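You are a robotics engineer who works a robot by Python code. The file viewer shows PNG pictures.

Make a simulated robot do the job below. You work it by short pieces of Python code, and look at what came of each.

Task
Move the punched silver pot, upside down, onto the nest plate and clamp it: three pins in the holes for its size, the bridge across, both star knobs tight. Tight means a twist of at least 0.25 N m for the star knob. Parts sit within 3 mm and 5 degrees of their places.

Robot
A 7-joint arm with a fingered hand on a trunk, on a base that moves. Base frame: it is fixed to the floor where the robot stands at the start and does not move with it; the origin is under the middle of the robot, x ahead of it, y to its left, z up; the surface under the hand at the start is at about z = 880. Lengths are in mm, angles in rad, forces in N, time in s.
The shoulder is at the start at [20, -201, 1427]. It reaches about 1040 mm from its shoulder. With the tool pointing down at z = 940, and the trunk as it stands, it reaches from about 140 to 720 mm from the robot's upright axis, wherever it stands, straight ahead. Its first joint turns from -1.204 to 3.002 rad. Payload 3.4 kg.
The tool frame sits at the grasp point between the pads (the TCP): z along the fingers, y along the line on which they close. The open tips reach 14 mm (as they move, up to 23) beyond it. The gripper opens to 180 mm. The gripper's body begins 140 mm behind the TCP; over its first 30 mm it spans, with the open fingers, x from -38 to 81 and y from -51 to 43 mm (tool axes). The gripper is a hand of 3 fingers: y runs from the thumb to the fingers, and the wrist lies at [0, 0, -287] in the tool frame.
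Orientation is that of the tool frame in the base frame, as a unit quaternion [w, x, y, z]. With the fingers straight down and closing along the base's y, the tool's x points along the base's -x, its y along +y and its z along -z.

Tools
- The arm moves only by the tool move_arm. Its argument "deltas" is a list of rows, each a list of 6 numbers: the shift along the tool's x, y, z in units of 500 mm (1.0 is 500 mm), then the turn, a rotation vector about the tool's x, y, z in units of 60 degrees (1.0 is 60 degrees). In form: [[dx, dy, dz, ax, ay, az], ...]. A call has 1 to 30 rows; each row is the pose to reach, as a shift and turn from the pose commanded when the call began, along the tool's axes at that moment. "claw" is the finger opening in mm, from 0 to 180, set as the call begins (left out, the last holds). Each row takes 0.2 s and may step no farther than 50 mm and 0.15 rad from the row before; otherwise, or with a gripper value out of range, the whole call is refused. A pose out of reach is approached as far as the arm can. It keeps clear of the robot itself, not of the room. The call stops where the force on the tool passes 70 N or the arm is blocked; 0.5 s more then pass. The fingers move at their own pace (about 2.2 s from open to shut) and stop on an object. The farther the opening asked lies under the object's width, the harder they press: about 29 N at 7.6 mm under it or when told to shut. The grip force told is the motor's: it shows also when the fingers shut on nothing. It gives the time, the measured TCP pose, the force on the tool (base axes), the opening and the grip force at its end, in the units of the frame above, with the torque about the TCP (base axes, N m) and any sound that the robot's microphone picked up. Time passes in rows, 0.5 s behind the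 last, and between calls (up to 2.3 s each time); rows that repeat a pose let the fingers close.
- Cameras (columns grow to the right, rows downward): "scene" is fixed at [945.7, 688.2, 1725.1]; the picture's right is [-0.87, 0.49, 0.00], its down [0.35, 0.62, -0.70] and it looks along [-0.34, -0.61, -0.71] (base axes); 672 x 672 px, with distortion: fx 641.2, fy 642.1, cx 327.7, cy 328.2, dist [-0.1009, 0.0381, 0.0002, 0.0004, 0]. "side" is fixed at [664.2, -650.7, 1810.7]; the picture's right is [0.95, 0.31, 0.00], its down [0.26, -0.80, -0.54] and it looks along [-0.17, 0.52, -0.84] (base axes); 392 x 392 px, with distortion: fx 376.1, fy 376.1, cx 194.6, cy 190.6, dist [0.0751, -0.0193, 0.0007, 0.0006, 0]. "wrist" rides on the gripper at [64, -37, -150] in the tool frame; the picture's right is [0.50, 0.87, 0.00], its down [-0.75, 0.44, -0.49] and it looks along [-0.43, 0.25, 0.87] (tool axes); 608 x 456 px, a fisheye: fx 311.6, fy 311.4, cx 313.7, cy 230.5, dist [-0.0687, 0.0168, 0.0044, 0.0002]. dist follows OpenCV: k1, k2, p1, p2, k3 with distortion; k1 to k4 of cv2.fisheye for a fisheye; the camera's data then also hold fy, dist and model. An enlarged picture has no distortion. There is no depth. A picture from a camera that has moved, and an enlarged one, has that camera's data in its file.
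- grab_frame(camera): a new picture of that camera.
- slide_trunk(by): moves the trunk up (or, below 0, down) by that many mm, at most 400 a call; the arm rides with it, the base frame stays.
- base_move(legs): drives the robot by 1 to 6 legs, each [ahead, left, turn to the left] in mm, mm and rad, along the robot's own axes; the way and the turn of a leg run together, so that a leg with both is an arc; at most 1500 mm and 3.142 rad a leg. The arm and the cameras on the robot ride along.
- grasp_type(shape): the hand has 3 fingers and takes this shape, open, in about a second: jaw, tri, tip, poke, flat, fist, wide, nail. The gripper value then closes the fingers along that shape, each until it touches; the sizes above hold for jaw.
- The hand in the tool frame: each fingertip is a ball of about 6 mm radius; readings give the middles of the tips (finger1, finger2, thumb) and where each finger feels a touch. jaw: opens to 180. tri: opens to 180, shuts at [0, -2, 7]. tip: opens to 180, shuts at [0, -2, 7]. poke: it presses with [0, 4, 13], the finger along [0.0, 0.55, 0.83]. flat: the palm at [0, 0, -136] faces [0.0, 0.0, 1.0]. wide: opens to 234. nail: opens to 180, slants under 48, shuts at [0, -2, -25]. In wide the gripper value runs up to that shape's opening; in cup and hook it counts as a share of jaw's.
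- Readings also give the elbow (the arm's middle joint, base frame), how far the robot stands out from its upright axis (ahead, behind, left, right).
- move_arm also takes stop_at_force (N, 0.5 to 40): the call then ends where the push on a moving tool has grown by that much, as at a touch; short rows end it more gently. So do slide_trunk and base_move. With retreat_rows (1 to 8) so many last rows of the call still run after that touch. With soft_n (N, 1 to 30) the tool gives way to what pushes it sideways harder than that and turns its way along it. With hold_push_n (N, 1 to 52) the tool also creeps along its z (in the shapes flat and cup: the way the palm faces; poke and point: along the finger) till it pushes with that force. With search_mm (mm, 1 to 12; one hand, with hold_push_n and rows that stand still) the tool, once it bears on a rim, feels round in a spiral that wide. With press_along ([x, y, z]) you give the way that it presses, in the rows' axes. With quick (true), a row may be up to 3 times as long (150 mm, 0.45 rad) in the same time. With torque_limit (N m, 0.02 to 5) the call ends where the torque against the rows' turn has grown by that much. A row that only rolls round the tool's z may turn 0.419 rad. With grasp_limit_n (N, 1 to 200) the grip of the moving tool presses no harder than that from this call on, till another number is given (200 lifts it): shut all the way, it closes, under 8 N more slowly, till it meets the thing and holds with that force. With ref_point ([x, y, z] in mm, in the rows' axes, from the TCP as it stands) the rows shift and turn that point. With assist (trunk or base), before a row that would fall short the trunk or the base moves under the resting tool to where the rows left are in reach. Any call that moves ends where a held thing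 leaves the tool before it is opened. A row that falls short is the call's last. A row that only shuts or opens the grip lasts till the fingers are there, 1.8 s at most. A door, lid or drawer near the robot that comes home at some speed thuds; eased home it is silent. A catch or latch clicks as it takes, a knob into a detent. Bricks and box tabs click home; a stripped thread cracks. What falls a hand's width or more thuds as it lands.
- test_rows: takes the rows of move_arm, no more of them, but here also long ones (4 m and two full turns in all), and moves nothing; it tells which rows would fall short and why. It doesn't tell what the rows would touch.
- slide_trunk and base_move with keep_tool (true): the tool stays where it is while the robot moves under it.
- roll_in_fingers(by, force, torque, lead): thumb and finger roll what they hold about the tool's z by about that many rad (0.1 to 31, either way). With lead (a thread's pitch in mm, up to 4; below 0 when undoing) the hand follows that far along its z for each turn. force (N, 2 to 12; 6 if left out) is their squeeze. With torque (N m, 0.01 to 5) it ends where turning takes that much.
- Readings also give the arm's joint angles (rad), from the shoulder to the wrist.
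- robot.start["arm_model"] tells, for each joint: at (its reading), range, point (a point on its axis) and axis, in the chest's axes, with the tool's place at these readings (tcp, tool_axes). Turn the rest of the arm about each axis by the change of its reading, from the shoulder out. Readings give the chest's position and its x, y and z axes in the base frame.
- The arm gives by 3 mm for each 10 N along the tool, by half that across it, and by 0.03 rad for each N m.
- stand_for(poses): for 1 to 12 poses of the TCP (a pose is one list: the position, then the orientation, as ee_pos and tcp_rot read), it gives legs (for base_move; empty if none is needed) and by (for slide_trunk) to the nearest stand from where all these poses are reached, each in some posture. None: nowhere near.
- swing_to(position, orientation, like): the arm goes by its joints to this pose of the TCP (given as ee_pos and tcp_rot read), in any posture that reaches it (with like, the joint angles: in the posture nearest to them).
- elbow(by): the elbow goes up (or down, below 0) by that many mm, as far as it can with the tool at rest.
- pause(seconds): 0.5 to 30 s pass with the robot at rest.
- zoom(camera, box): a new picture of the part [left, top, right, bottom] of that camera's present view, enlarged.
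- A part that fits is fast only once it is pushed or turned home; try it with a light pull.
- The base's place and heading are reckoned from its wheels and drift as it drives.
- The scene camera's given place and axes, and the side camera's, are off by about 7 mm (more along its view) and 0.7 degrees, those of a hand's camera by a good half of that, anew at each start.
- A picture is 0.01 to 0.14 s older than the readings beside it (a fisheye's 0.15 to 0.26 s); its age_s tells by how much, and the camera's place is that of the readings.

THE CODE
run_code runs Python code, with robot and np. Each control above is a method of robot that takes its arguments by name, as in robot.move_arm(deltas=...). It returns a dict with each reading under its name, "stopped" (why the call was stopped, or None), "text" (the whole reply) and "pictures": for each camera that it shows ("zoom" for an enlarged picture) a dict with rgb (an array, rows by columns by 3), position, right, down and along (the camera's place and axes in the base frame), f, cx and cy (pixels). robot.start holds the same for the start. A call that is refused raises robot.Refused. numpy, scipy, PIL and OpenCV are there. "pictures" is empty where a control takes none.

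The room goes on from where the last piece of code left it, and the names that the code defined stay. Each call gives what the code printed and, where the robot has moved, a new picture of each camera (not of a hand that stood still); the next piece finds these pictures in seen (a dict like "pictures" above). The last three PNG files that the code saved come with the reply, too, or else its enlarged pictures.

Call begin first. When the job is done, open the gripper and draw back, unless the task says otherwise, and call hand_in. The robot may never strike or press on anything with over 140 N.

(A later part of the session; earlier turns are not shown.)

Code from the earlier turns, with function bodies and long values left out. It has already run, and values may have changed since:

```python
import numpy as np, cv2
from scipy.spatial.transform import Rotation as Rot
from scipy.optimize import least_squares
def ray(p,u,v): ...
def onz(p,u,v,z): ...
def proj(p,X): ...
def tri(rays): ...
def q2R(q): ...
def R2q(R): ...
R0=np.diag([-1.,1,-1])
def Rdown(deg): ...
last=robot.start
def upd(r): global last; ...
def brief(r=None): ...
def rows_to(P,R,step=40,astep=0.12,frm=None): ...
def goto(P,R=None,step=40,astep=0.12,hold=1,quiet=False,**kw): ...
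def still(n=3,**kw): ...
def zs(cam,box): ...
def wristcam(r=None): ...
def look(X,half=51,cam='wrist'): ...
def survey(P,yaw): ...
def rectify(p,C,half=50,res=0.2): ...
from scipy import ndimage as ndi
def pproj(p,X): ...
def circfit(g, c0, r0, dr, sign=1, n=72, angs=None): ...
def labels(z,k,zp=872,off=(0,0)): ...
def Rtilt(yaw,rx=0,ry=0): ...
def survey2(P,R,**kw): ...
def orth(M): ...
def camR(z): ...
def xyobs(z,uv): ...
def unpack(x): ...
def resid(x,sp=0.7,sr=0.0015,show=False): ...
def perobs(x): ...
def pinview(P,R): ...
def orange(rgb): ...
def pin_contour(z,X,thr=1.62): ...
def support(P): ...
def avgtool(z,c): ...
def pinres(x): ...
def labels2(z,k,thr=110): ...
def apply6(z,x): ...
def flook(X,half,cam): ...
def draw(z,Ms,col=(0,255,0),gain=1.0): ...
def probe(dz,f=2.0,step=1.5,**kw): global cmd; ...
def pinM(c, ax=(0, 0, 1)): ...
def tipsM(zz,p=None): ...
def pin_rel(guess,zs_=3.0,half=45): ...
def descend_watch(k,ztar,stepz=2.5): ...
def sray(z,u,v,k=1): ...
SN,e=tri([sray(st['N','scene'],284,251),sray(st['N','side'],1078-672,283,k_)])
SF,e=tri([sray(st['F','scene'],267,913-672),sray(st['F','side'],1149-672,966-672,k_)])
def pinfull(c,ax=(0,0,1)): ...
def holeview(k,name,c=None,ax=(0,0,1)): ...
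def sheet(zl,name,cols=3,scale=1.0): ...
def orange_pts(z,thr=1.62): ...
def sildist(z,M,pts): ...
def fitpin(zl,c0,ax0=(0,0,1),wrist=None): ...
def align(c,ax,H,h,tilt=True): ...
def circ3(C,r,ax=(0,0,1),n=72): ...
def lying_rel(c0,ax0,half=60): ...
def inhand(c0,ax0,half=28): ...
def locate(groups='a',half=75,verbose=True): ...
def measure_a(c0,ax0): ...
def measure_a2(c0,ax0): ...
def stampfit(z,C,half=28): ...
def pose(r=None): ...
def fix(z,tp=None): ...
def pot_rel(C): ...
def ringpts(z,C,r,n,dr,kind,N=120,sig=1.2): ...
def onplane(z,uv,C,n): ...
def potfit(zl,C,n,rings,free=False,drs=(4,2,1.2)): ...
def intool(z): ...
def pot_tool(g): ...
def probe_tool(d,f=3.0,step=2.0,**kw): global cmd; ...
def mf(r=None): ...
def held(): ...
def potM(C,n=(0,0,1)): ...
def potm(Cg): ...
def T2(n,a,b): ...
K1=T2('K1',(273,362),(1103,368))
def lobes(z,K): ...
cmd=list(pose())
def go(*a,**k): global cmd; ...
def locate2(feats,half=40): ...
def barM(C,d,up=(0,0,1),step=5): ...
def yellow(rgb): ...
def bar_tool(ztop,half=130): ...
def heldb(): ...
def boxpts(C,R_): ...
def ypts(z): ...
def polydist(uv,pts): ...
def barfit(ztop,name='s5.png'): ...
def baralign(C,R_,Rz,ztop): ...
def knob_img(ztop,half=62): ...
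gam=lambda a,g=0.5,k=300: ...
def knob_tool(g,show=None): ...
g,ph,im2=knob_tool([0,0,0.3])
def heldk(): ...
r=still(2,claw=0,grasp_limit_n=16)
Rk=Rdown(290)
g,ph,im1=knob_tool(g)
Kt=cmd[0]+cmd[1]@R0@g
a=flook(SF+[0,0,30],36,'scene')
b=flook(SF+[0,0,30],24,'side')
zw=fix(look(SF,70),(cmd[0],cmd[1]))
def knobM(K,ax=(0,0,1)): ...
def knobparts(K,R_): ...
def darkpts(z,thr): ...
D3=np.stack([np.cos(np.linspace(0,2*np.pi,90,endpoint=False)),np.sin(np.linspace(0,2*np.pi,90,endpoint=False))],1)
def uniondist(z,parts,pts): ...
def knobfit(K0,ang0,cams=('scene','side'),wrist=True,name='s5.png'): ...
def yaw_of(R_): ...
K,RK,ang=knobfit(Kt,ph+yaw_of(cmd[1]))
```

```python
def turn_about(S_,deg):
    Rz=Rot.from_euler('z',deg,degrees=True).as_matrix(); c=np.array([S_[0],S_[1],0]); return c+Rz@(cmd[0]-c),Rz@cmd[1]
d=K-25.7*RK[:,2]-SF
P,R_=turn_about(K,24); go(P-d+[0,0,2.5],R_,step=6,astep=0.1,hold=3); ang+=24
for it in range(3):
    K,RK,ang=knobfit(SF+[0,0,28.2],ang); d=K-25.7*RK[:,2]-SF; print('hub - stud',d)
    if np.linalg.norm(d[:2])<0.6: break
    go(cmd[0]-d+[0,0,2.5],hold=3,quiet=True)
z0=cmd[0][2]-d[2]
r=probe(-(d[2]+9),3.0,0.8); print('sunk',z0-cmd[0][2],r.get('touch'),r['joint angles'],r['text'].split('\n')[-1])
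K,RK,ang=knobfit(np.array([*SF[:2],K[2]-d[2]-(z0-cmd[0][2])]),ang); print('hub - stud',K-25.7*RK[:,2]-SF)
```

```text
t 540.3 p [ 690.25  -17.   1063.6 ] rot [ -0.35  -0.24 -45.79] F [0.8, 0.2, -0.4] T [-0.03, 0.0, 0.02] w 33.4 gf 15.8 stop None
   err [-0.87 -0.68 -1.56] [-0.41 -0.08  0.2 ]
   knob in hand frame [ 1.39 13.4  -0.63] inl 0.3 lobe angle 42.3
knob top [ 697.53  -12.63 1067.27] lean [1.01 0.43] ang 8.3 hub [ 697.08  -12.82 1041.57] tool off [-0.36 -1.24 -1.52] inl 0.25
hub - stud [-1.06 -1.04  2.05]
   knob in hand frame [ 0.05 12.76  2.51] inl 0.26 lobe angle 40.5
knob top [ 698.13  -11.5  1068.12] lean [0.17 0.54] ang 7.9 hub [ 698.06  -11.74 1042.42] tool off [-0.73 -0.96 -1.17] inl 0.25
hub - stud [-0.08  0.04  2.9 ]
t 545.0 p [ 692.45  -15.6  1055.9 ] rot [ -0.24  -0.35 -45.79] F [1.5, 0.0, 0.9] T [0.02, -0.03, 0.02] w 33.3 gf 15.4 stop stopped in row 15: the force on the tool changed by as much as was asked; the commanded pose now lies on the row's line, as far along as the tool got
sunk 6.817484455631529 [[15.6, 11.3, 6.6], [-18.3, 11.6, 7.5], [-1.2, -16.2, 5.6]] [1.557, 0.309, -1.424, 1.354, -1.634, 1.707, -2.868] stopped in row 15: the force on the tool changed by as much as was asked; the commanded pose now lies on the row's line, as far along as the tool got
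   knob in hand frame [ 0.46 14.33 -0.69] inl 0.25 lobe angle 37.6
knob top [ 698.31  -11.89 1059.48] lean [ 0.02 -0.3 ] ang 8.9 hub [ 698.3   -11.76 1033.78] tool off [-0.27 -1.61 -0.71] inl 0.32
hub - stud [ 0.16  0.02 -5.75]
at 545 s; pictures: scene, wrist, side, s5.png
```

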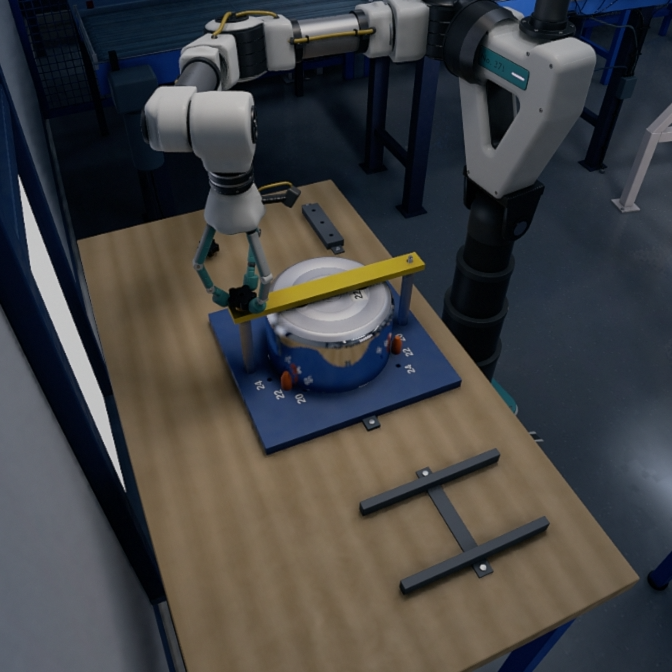

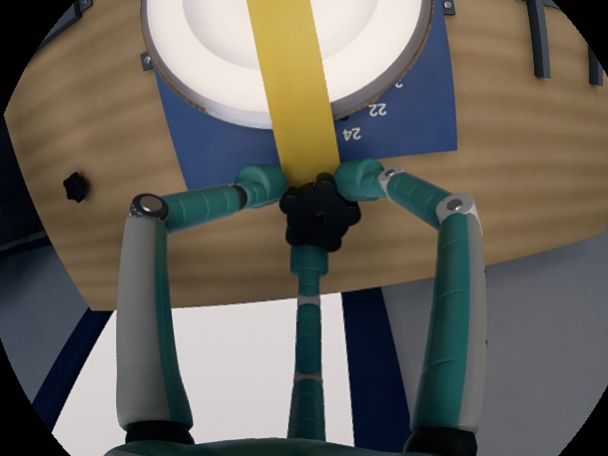

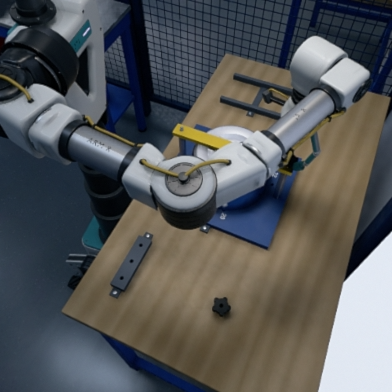

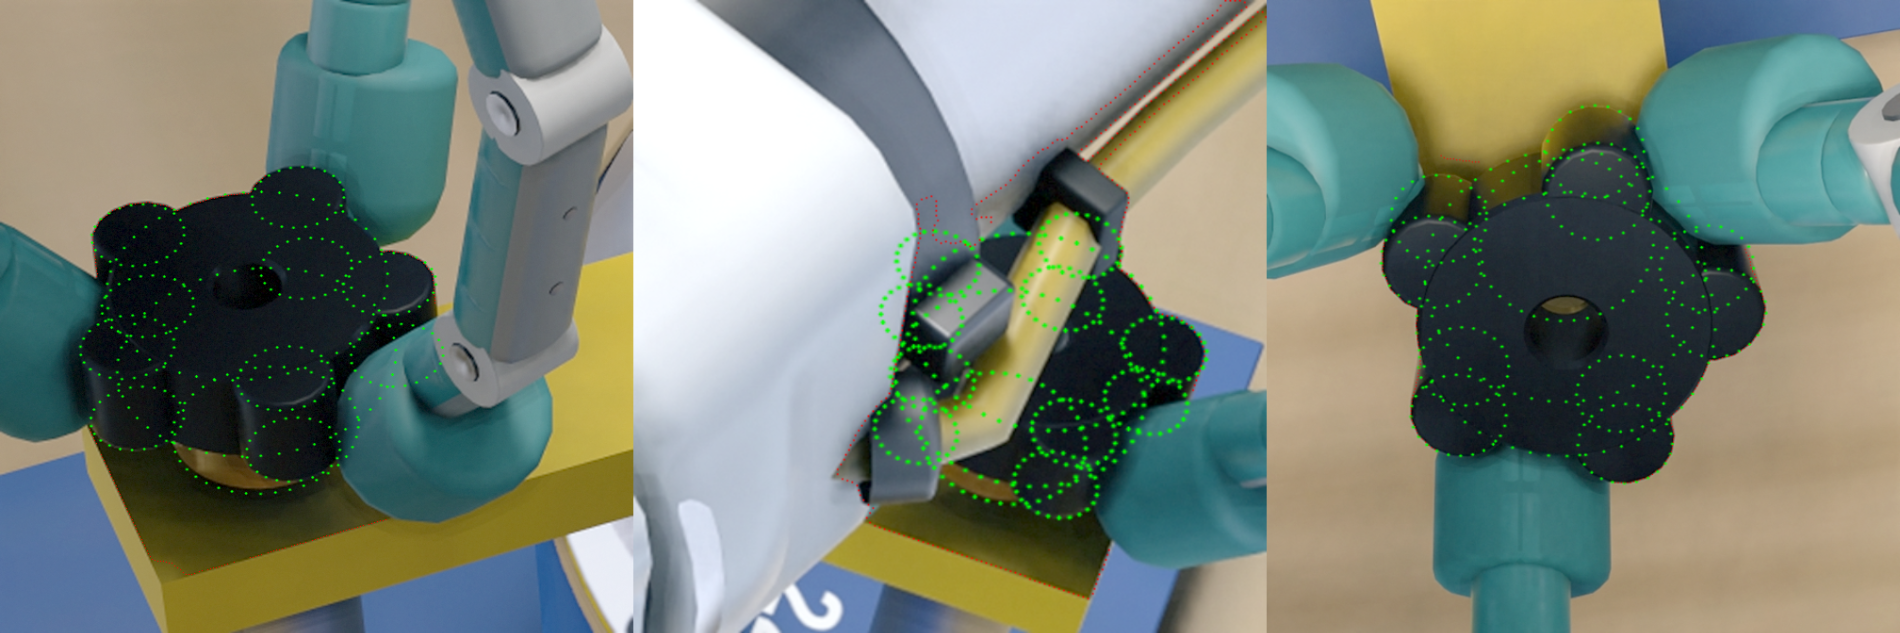

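```python
def screw(deg,ref,step=0.148,**kw):
    """clockwise (from above) turn by deg about the point ref (tool axes)"""
    global cmd
    n=int(np.ceil(abs(np.radians(deg))/step)); a=np.radians(deg)
    rows=[[0,0,0,0,0,float(a*i/n/np.radians(60))] for i in range(1,n+1)]
    p0,Ra=pose()
    if ref is not None: kw['ref_point']=[float(v) for v in ref]
    j0=last['joint angles'][6]
    r=upd(robot.move_arm(deltas=rows,**kw)); p1,Rb_=pose()
    got=Rot.from_matrix(Ra.T@Rb_).as_rotvec()[2]; got+=2*np.pi*np.round((r['joint angles'][6]-j0-got)/(2*np.pi))
    aa=got if (r['stopped'] or abs(got-a)>0.1) else a
    rf=np.zeros(3) if ref is None else np.array(ref,float); Rn_=cmd[1]@Rot.from_rotvec([0,0,aa]).as_matrix()
    P=cmd[0]+cmd[1]@rf-Rn_@rf
    if 'hold_push_n' in kw: P[2]=p1[2]-0.3*r['wrist_force'][2]*0
    cmd=[P,Rn_]
    print('turned',round(np.degrees(got),1),'J7',r['joint angles'][6],'z',round(p1[2],1),'F',r['wrist_force'],'T',r['torque'],'gf',r['gripper_force'],'|',r['stopped'])
    return r,np.degrees(got)
def knobfit2(S_,ztop,ang0,name='s5.png'):
    """knob on its stud: height and angle from the scene camera"""
    K0=np.array([*S_[:2],ztop]); z_=flook(K0-[0,0,12],26,'scene'); p=darkpts(z_,30); k=z_['f']/np.linalg.norm(z_['position']-K0)
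    def mk(x): return np.array([*S_[:2],x[0]]),Rot.from_euler('z',x[1]).as_matrix()
    rs=lambda x:uniondist(z_,knobparts(*mk(x)),p)/k/0.2
    cands=[(np.sum(np.log1p(rs([ztop+dz,np.radians(a_)])**2/9)),ztop+dz,np.radians(a_)) for a_ in np.arange(0,72,6) for dz in (-1.5,0,1.5)]
    x=np.array(min(cands)[1:])
    for fs_ in (3,1): s_=least_squares(rs,x,loss='cauchy',f_scale=fs_,x_scale=[1,.05]); x=s_.x
    K,R_=mk(x); print('   knob top z',round(x[0],2),'gap to bar',round(x[0]-25.7-1028.45,2),'ang',round(np.degrees(x[1])%72,1),'inl',round(np.mean(abs(s_.fun)<1.5),2))
    zz=dict(z_); zz['rgb']=gam(z_['rgb'],0.6); im=draw(zz,knobparts(K,R_)); sheet([im],name,cols=1)
    return x[0],np.degrees(x[1])%72
kz,ka=knobfit2(SF,1059.5,ang)
ref=[-1.2,8.2,0]
r,got=screw(160,ref,hold_push_n=3,torque_limit=0.15); print(r['text'].split('\n')[-2:])
kz,ka=knobfit2(SF,kz-0.5,ka)
if not r['stopped']:
    r,got=screw(160,ref,hold_push_n=3,torque_limit=0.15); print(r.get('touch'))
    kz,ka=knobfit2(SF,kz-0.5,ka)
```

```text
knob top z 1059.41 gap to bar 5.26 ang 8.8 inl 0.37
turned 160.1 J7 -0.099 z 1054.4 F [-0.2, -0.4, 2.1] T [0.01, 0.05, 0.0] gf 16.1 | None
['chest position: [144.8, -51.2, 1304.4]', 'chest axes: [[0.9999, 0.0064, -0.0148], [-0.0064, 1.0, 0.0025], [0.0148, -0.0024, 0.9999]]']
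   knob top z 1058.66 gap to bar 4.51 ang 66.4 inl 0.37
turned 160.2 J7 2.695 z 1055.6 F [-1.6, -1.8, 2.1] T [-0.01, 0.03, 0.07] gf 15.8 | None
[[15.9, 12.0, 7.5], [-18.2, 12.0, 6.8], [-1.4, -16.3, 6.3]]
   knob top z 1058.0 gap to bar 3.85 ang 50.5 inl 0.32
at 554 s; pictures: scene, wrist, side, s5.png
```

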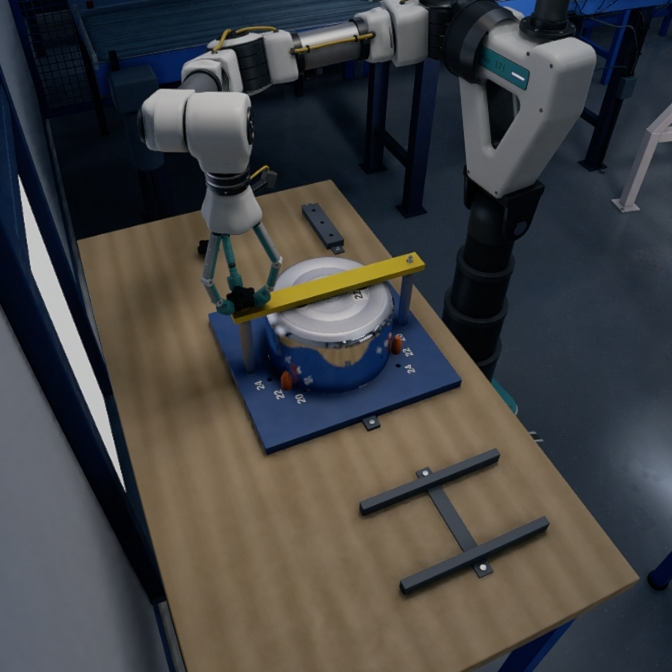

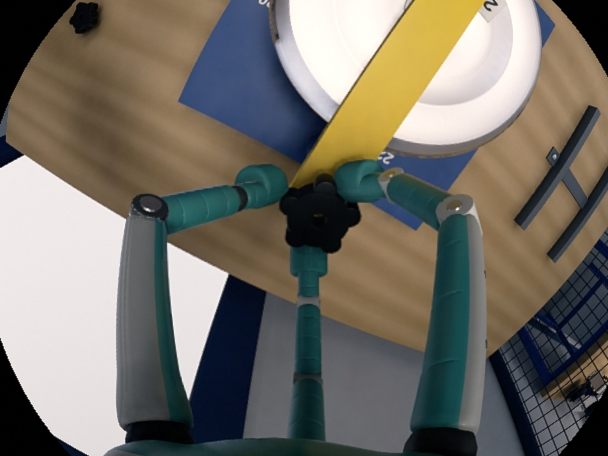

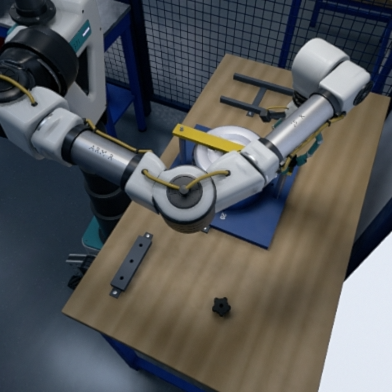

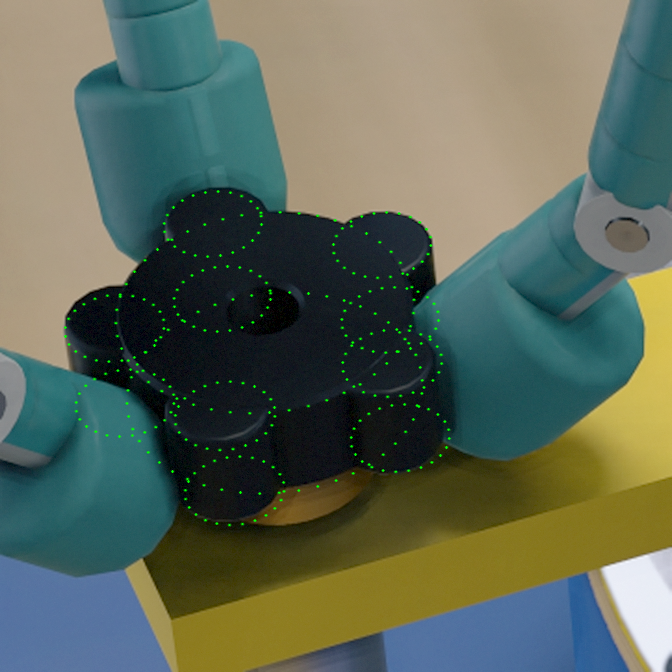

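```python
def regrip(back,ref,ztcp,force=16):
    """open, turn back about the knob's axis, close again in the same relation"""
    global cmd
    r=still(2,claw=76)
    rf=np.array(ref,float); ctr=cmd[0]+cmd[1]@rf
    go([ctr[0],ctr[1],ztcp],hold=0,quiet=True)
    r,got=screw(-back,None,step=0.4)
    go(cmd[0]-cmd[1]@rf,hold=1,quiet=True)
    r=still(1,claw=58)
    r=still(5,claw=0,grasp_limit_n=6); r=still(3,claw=0,grasp_limit_n=force)
    print('   regrip',r['fingertips'],r.get('touch'),mf(),r['torque'],r['gripper_force'])
zoff=cmd[0][2]-kz; print(zoff)
PITCH=1.5
for s_i in range(2):
    regrip(288,ref,kz-2.0)
    kz,ka=knobfit2(SF,kz,ka)
    for h in range(2):
        r,got=screw(144,ref,hold_push_n=2,torque_limit=0.15)
        kz,ka=knobfit2(SF,kz-0.55,ka)
        if r['stopped']: break
    if r['stopped']: break
```

```text
-2.3998333306349195
turned -288.3 J7 -2.323 z 1054.5 F [0.2, -0.9, 0.3] T [0.01, -0.05, 0.02] gf 0.0 | None
   regrip [[20.3, 11.8, 7.1], [-21.6, 11.5, 7.7], [-0.5, -19.2, 6.2]] [[17.4, 9.9, 6.4], [-18.8, 11.8, 6.9], [0.1, -15.7, 6.9]] [-0.99, 0.54, -0.09] [-0.02, 0.0, -0.05] 16.2
   knob top z 1058.37 gap to bar 4.22 ang 48.7 inl 0.31
turned 143.9 J7 0.171 z 1052.2 F [1.5, -2.9, 0.6] T [-0.04, 0.05, 0.06] gf 16.5 | None
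   knob top z 1057.64 gap to bar 3.49 ang 50.4 inl 0.47
turned 143.9 J7 2.698 z 1051.6 F [-3.1, -2.0, 3.0] T [0.0, 0.03, 0.09] gf 15.8 | None
   knob top z 1057.01 gap to bar 2.86 ang 51.2 inl 0.32
turned -288.4 J7 -2.325 z 1053.3 F [0.0, 0.0, 0.3] T [-0.01, 0.01, 0.03] gf 0.0 | None
   regrip [[18.5, 11.1, 6.8], [-21.4, 12.8, 7.0], [1.0, -19.1, 6.2]] [[16.3, 9.8, 7.2], [-18.6, 10.7, 7.1], [-0.9, -15.9, 5.9]] [-0.53, -0.27, -0.08] [-0.05, -0.02, -0.03] 16.7
   knob top z 1057.38 gap to bar 3.23 ang 48.7 inl 0.3
turned 144.1 J7 0.176 z 1053.1 F [0.1, -0.4, 2.2] T [0.02, 0.06, 0.06] gf 16.3 | None
   knob top z 1056.61 gap to bar 2.46 ang 51.6 inl 0.45
turned 144.1 J7 2.704 z 1053.5 F [-2.1, -1.7, 1.7] T [0.0, 0.03, 0.08] gf 16.2 | None
   knob top z 1056.06 gap to bar 1.91 ang 51.9 inl 0.33
at 593 s; pictures: scene, wrist, side, s5.png
```

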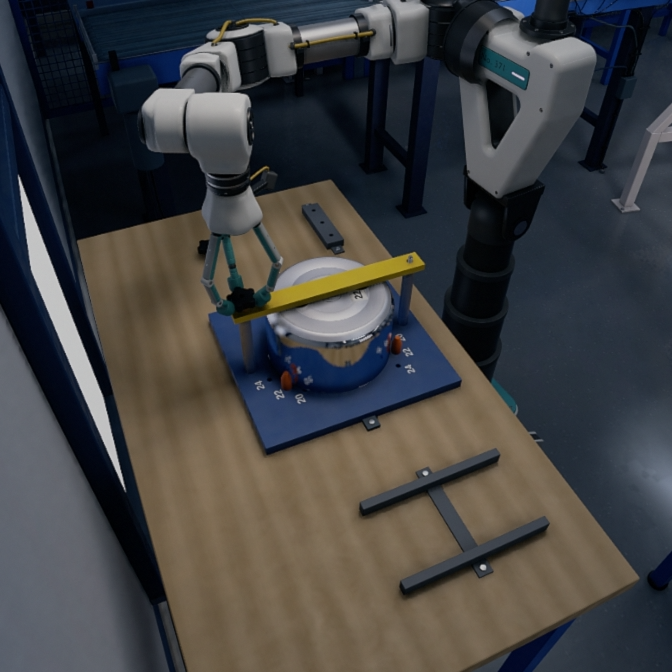

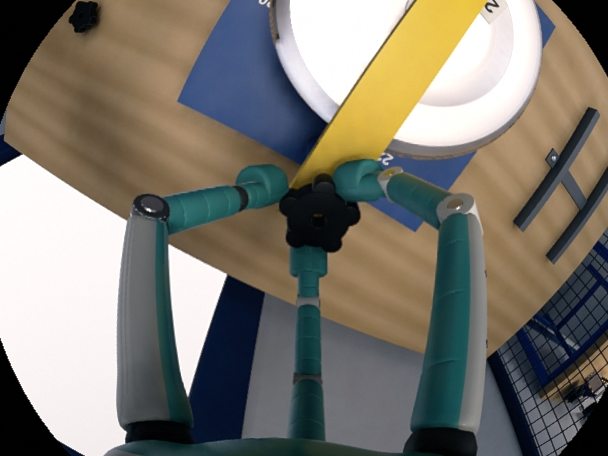

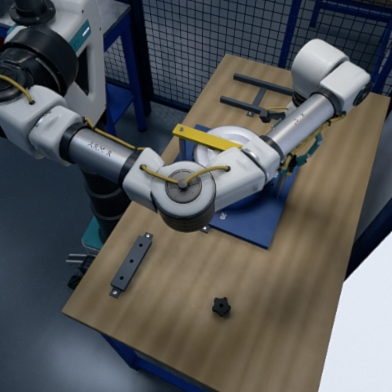

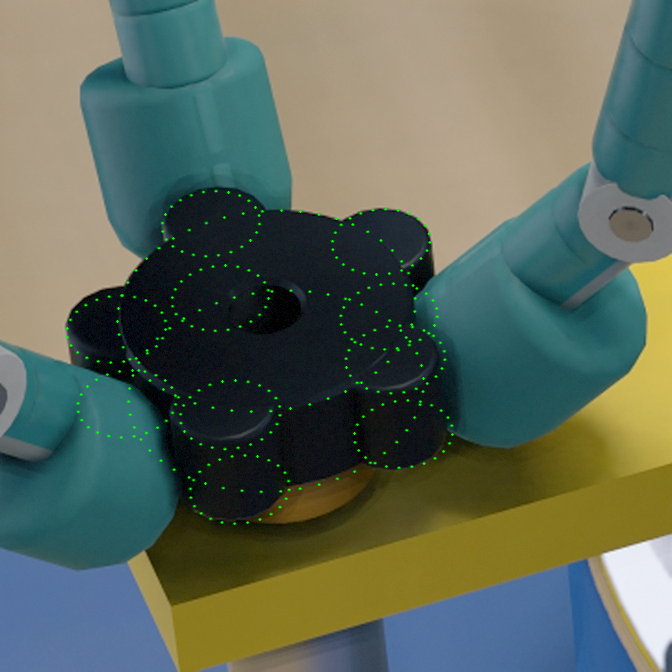

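```python
regrip(288,ref,kz-2.0)
r,g=screw(144,ref,hold_push_n=2,torque_limit=0.15)
if not r['stopped']:
    r,g=screw(144,ref,hold_push_n=2,torque_limit=0.15)
kz,ka=knobfit2(SF,kz-0.9,ka)
```

```text
turned -288.4 J7 -2.323 z 1051.8 F [0.2, -0.6, 1.0] T [0.0, 0.03, -0.01] gf 0.1 | None
   regrip [[20.7, 11.6, 6.6], [-22.0, 12.7, 7.4], [-0.1, -19.3, 6.9]] [[17.0, 10.6, 6.9], [-19.0, 11.5, 6.7], [-0.4, -15.5, 6.4]] [-0.21, 0.0, 0.2] [0.02, -0.04, -0.01] 16.2
turned 144.2 J7 0.175 z 1051.7 F [1.7, 4.2, 1.0] T [0.04, 0.03, 0.05] gf 16.2 | None
turned 144.0 J7 2.705 z 1049.7 F [2.2, 0.3, 2.8] T [0.04, -0.05, 0.03] gf 15.9 | None
   knob top z 1055.06 gap to bar 0.91 ang 52.1 inl 0.32
at 612 s; pictures: scene, wrist, side, s5.png
```

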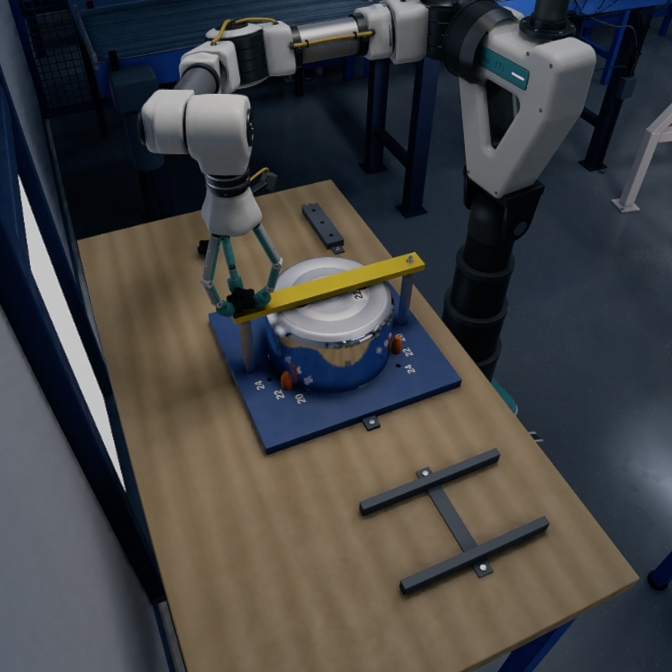

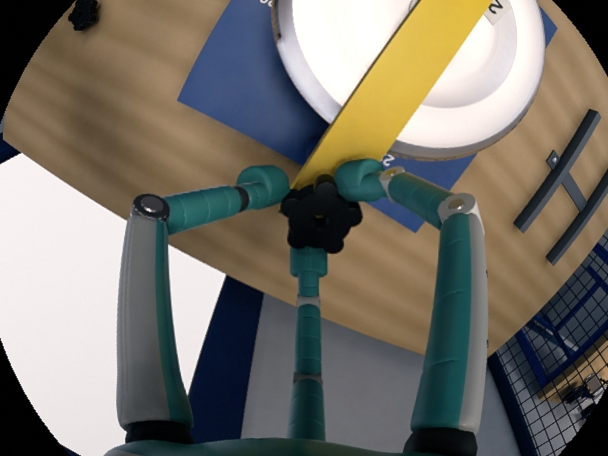

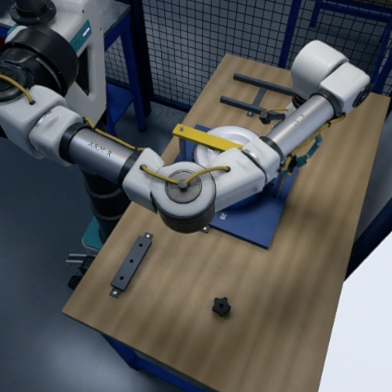

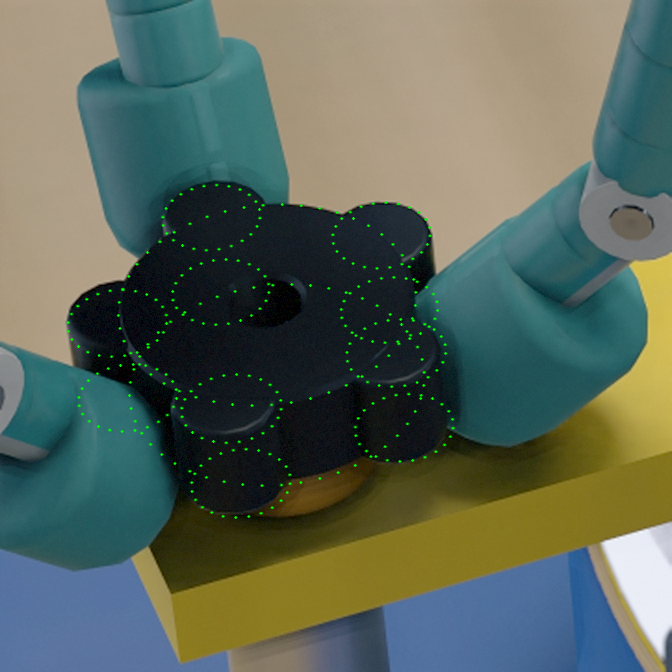

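```python
r=still(3,claw=76)
go(cmd[0]+[0,0,60],hold=1)
print(yaw_of(cmd[1]),last['joint angles'])
kz,ka=knobfit2(SF,kz,ka)
kzF,kaF=kz,ka
```

```text
t 614.9 p [ 695.05  -20.1  1106.5 ] rot [-0.11 -0.11 -5.84] F [0.0, -0.1, 0.1] T [0.01, 0.04, 0.01] w 75.5 gf 0.1 stop None
   err [-1.82 -1.62 -3.2 ] [-0.12 -0.11  0.16]
-5.999999999999976 [1.597, 0.302, -1.353, 1.325, -1.62, 1.789, 2.698]
   knob top z 1055.31 gap to bar 1.16 ang 49.9 inl 0.47
at 615 s; pictures: scene, wrist, side, s5.png
```

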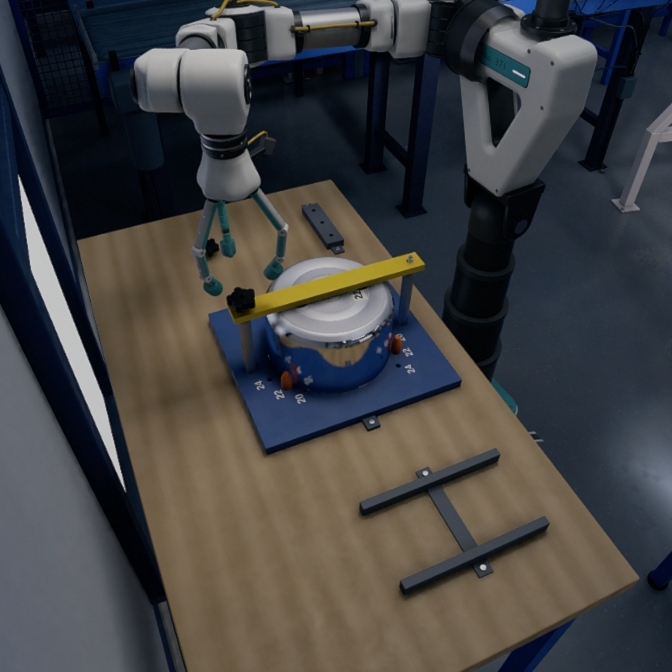

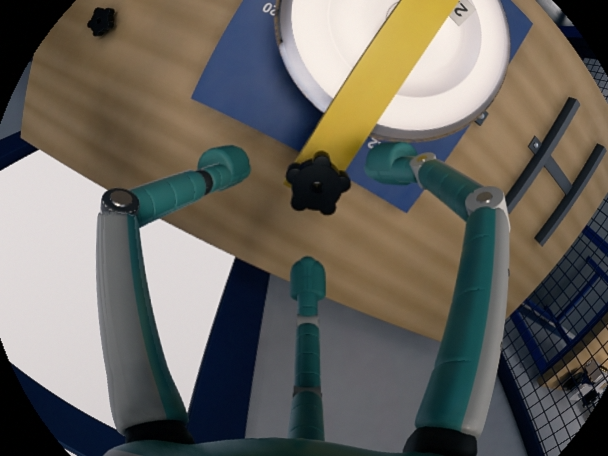

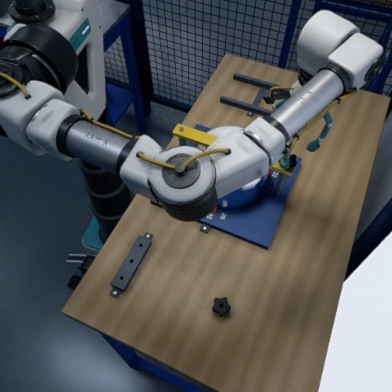

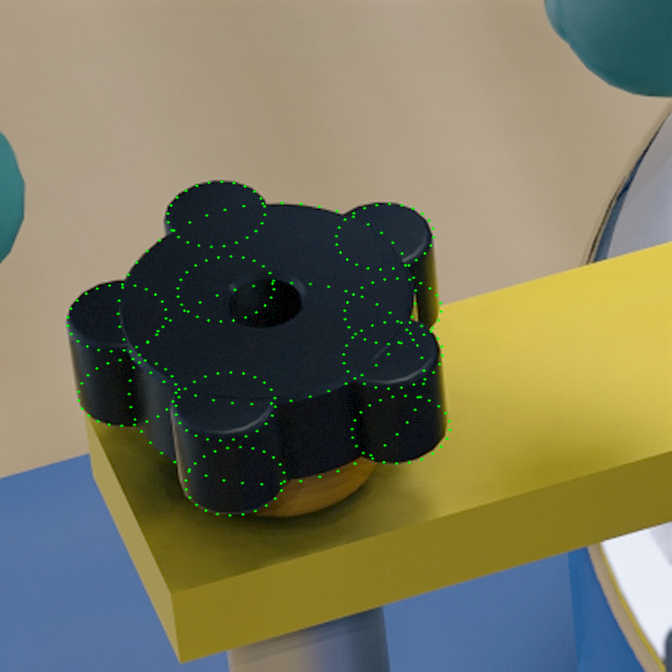

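```python
go([660,-200,1115],Rdown(110),hold=0,quiet=True)
go([K1[0],K1[1],1000],Rdown(236.5),hold=0,quiet=True)
go([K1[0],K1[1],930],Rdown(236.5),hold=3,claw=72)
print(last['joint angles'],last['fingertips'])
x,ph,im=knob_tool([0,0,-43]); sheet([im],'s5.png',cols=1)
```

```text
t 623.3 p [ 632.65 -371.    931.9 ] rot [   0.28   -0.28 -123.54] F [0.2, -0.2, 0.3] T [0.01, -0.03, -0.01] w 71.5 gf 0.2 stop None
   err [-1.04 -2.88  1.9 ] [-0.09 -0.31 -0.04]
[1.276, 1.133, -1.421, 1.695, -1.724, 1.461, -1.988] [[36.2, 20.7, 6.3], [-36.0, 20.6, 7.0], [0.3, -41.9, 6.3]]
   knob in hand frame [ -3.33   0.52 -45.1 ] inl 0.76 lobe angle 54.4
at 623 s; pictures: scene, wrist, side, s5.png
```

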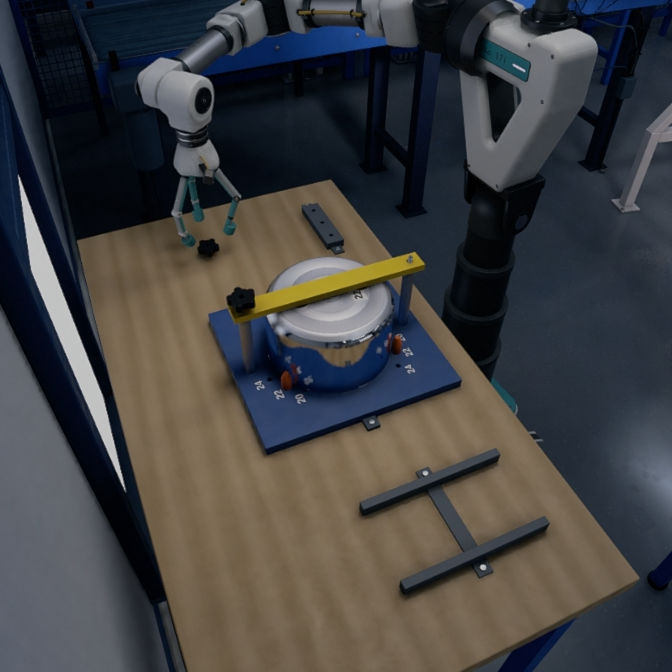

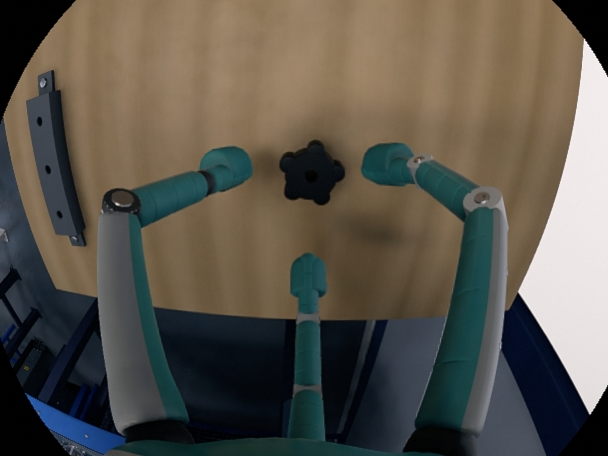

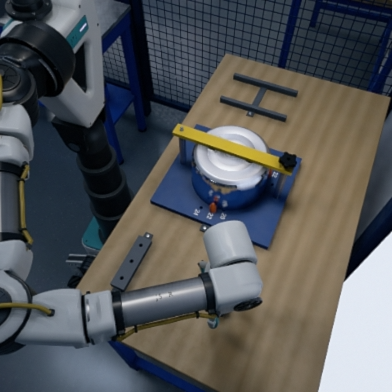

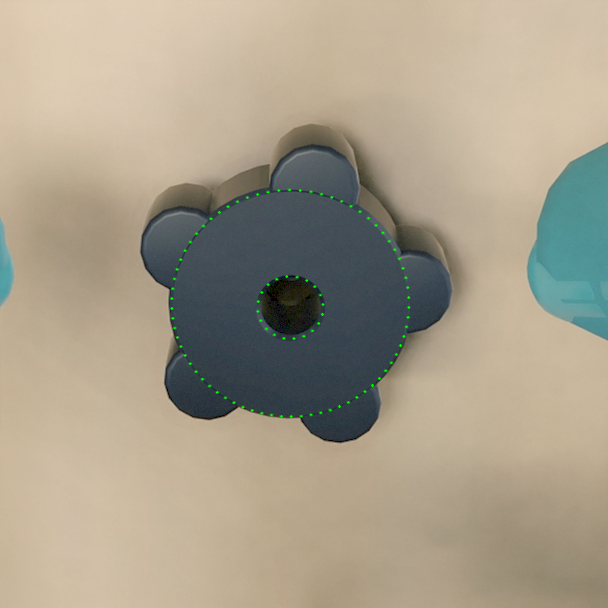

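```python
d=cmd[1]@R0@np.array([x[0]+0.5,x[1]-5.0,0]); go(cmd[0]+d+[0,0,-22],hold=2)
x,ph,im=knob_tool([-0.5,5,-23])
d=cmd[1]@R0@np.array([x[0]+0.5,x[1]-5.0,0]); print(d); go(cmd[0]+d,hold=1,quiet=True)
r=probe(x[2]+0.5,3.0,3.0)
x,ph,im=knob_tool([-0.5,5,-0.5]); sheet([im],'s5.png',cols=1)
```

```text
t 624.0 p [ 630.05 -365.3   907.6 ] rot [   0.14   -0.42 -123.54] F [-0.3, -0.2, -0.5] T [0.01, -0.03, 0.0] w 71.5 gf 0.1 stop None
   err [-1.47 -2.02 -0.4 ] [-0.25 -0.26 -0.04]
   knob in hand frame [ -0.43   3.32 -30.54] inl 0.75 lobe angle 54.7
[-1.44  0.87  0.  ]
t 627.3 p [ 628.85 -365.5   880.4 ] rot [   0.28   -0.28 -123.54] F [0.8, 0.4, 0.0] T [-0.02, 0.02, -0.02] w 71.5 gf 0.1 stop None
   knob in hand frame [0.45 6.06 3.46] inl 0.58 lobe angle 54.1
at 627 s; pictures: scene, wrist, side, s5.png
```

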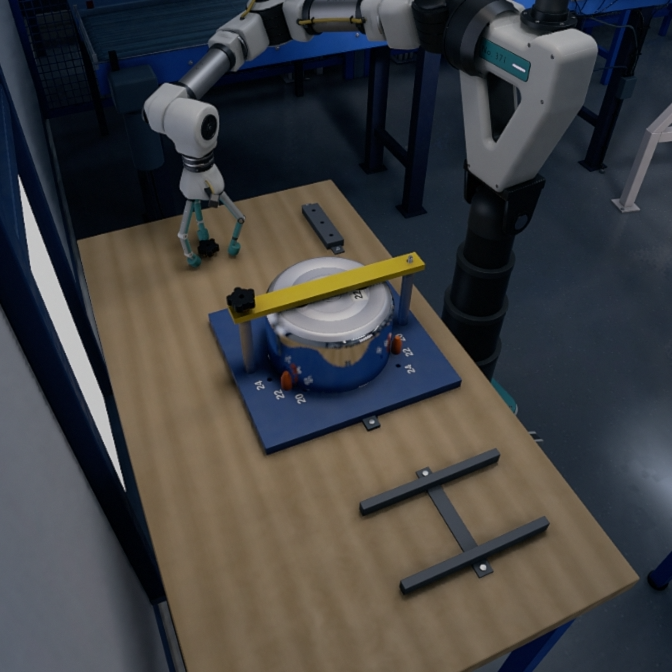

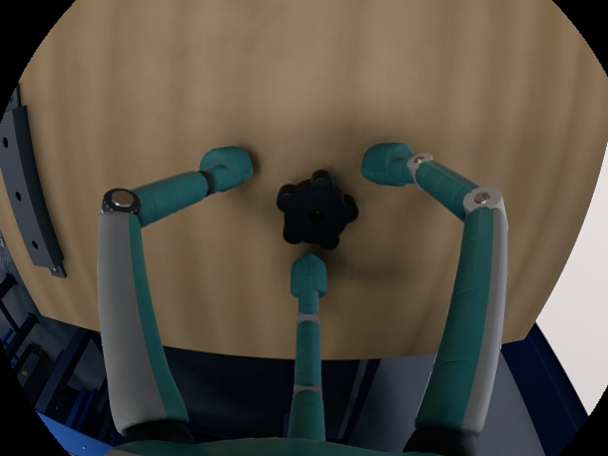

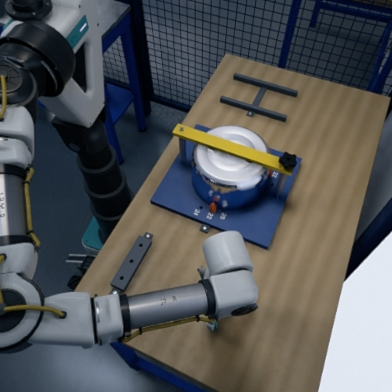

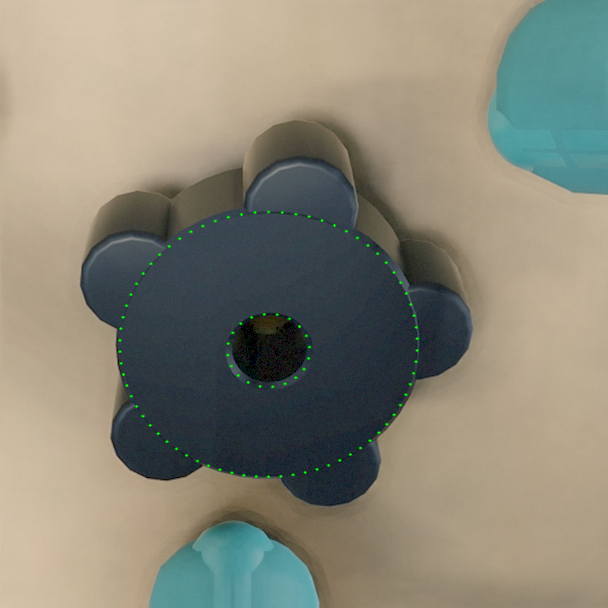

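```python
go(cmd[0]+[0,0,6.0],hold=4)
x,ph,im=knob_tool([0,6,0.5])
r=still(2,claw=58)
r=still(8,claw=0,grasp_limit_n=3); print(r['fingertips'],r.get('touch'),mf(),r['gripper_force'])
r=still(3,claw=0,grasp_limit_n=10); print(r['fingertips'],r.get('touch'),mf(),r['gripper_force'])
r=still(4,claw=0,grasp_limit_n=16); print(r['fingertips'],r.get('touch'),mf(),r['gripper_force'])
x,ph,im=knob_tool([0,8,0.5]); sheet([im],'s5.png',cols=1)
```

```text
t 628.3 p [ 628.35 -365.5   887.  ] rot [   0.28   -0.28 -123.54] F [0.4, 0.1, 0.1] T [0.05, 0.0, 0.02] w 71.5 gf 0.1 stop None
   err [-1.73 -3.09  3.04] [-0.09 -0.31 -0.04]
   knob in hand frame [0.04 6.23 0.2 ] inl 0.61 lobe angle 53.7
[[21.0, 12.3, 8.0], [-20.5, 11.9, 7.0], [0.6, -23.1, 7.0]] [[17.2, 11.5, 6.7], [-16.3, 12.1, 7.3], [-1.0, -18.0, 6.6]] [0.06, -0.26, 0.12] 2.9
[[21.0, 12.3, 8.0], [-20.5, 11.9, 7.0], [-0.3, -21.4, 7.1]] [[17.8, 10.8, 5.9], [-16.7, 11.0, 7.1], [-0.8, -17.9, 7.0]] [-0.01, -0.21, 0.09] 7.0
[[20.3, 12.0, 6.4], [-20.5, 11.9, 7.0], [-0.7, -20.1, 5.6]] [[16.8, 11.4, 7.1], [-17.0, 11.4, 7.2], [-0.2, -17.3, 5.7]] [0.22, 0.06, 0.13] 11.2
   knob in hand frame [ 0.36  7.23 -0.03] inl 0.6 lobe angle 56.8
at 634 s; pictures: scene, wrist, side, s5.png
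```

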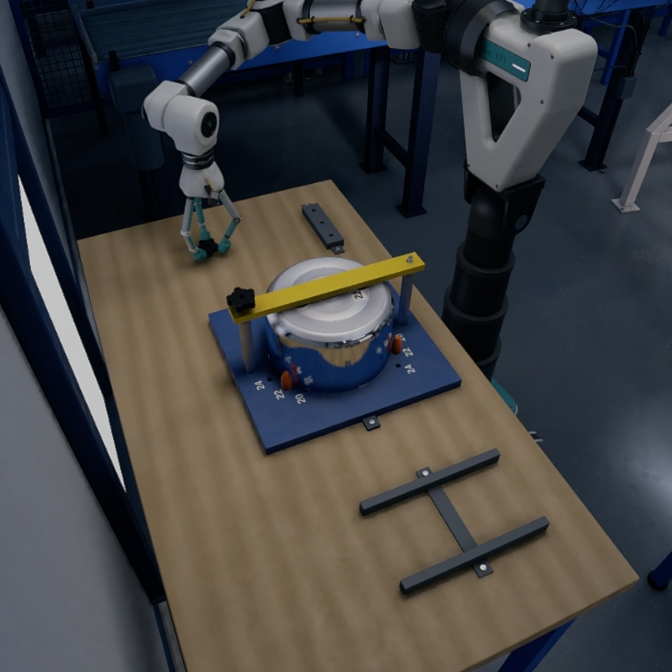

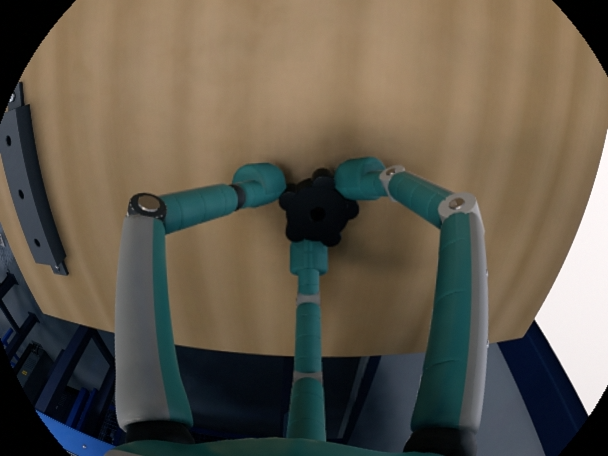

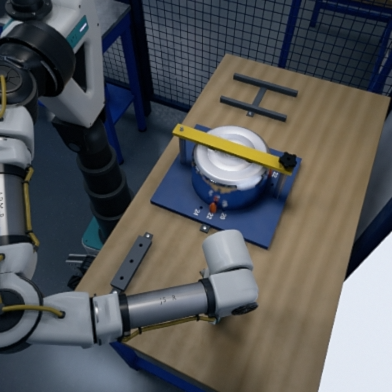

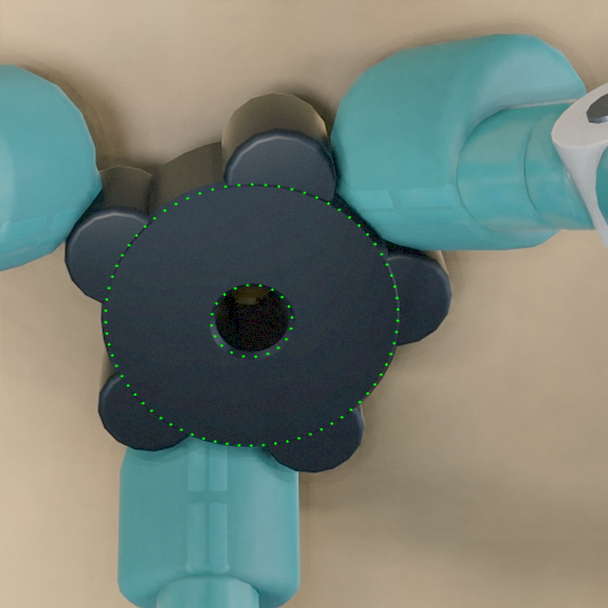

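```python
r=still(5,claw=0,grasp_limit_n=16); print(r['fingertips'],r.get('touch'),mf(),r['gripper_force'])
go(cmd[0]+[0,0,20],step=5,hold=4); heldk()
x,ph,im=knob_tool([0,7.5,0]); sheet([im],'s5.png',cols=1)
print(last['joint angles'])
```

```text
[[20.3, 12.0, 6.4], [-20.6, 12.6, 6.5], [-0.7, -20.1, 5.6]] [[17.2, 10.9, 6.4], [-17.0, 11.2, 7.1], [-0.2, -17.7, 5.9]] [0.3, -0.2, 0.01] 11.3
t 636.8 p [ 628.95 -364.8   907.6 ] rot [   0.28   -0.28 -123.54] F [0.3, 0.6, -0.5] T [0.01, -0.02, -0.01] w 35.5 gf 11.1 stop None
   err [-1.13 -2.39  3.64] [-0.09 -0.31 -0.04]
   held True [0.19, 0.01, -0.24] [[17.4, 11.7, 7.1], [-17.1, 11.7, 7.1], [0.3, -17.1, 5.4]] 11.1
   knob in hand frame [ 0.91  7.58 -0.68] inl 0.66 lobe angle 55.6
[1.234, 1.115, -1.424, 1.688, -1.752, 1.422, -1.974]
at 637 s; pictures: scene, wrist, side, s5.png
```

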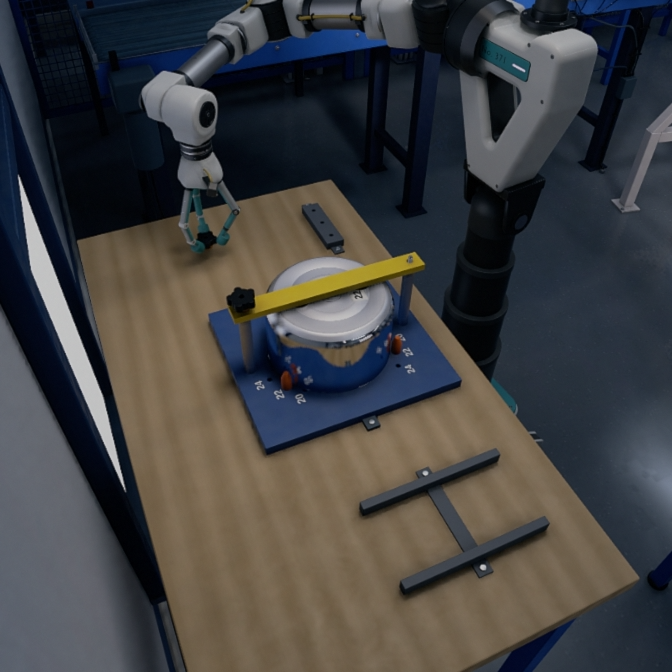

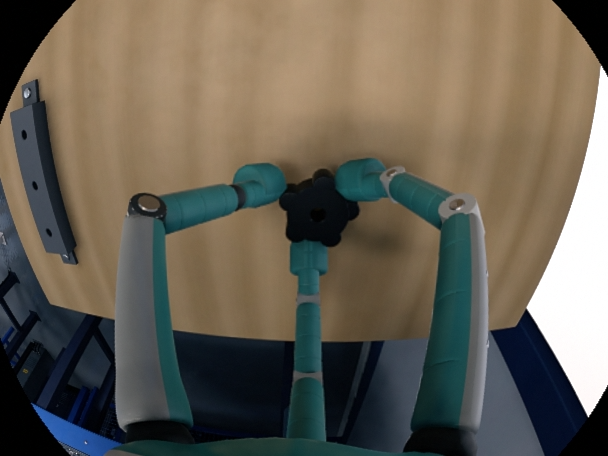

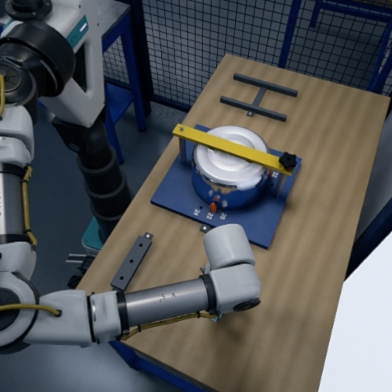

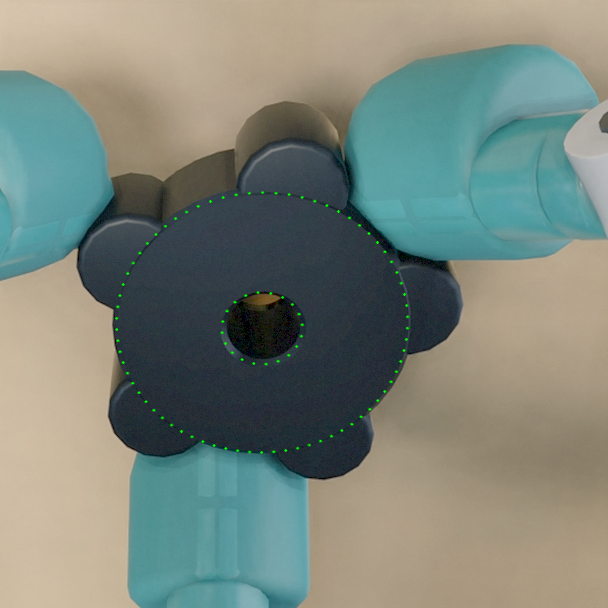

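```python
gk=x.copy(); ref=[-gk[0],gk[1],0]; phk=ph
go([600,-330,1040],hold=0,quiet=True,step=25); assert heldk()
go([450,-190,1105],hold=0,quiet=True,step=25); assert heldk()
Rn=Rdown(270); P=np.array([SN[0],SN[1],1092.])-Rn@np.array(ref)
go(P+[0,0,13],Rn,hold=0,quiet=True,step=25); assert heldk()
go(P+[0,0,-10],Rn,hold=4,step=10); heldk()
print(last['joint angles'],last['elbow'])
```

```text
held True [0.8, 0.2, -0.9] [[17.3, 12.8, 7.2], [-17.4, 12.3, 6.9], [0.2, -17.5, 5.9]] 10.8
   held True [0.3, -0.2, -1.1] [[16.8, 12.3, 7.2], [-16.1, 12.7, 6.1], [-0.3, -16.6, 5.8]] 11.8
   held True [-0.6, 0.1, -1.1] [[16.1, 11.5, 5.7], [-16.8, 10.7, 7.1], [-0.9, -17.5, 7.0]] 10.9
t 645.0 p [ 392.25   18.7  1079.7 ] rot [  0.13  -0.51 -90.16] F [0.8, -0.4, -1.8] T [-0.01, -0.01, -0.03] w 35.2 gf 11.0 stop None
   err [-1.21 -1.98 -2.3 ] [-0.24 -0.41 -0.16]
   held True [-0.02, 0.11, -0.67] [[16.7, 10.8, 6.3], [-16.5, 11.9, 7.6], [-0.5, -16.3, 7.5]] 11.0
[1.587, 0.204, -1.407, 2.129, -1.485, 1.716, -1.203] [544.5, -291.7, 1316.5]
at 645 s; pictures: scene, wrist, side
```

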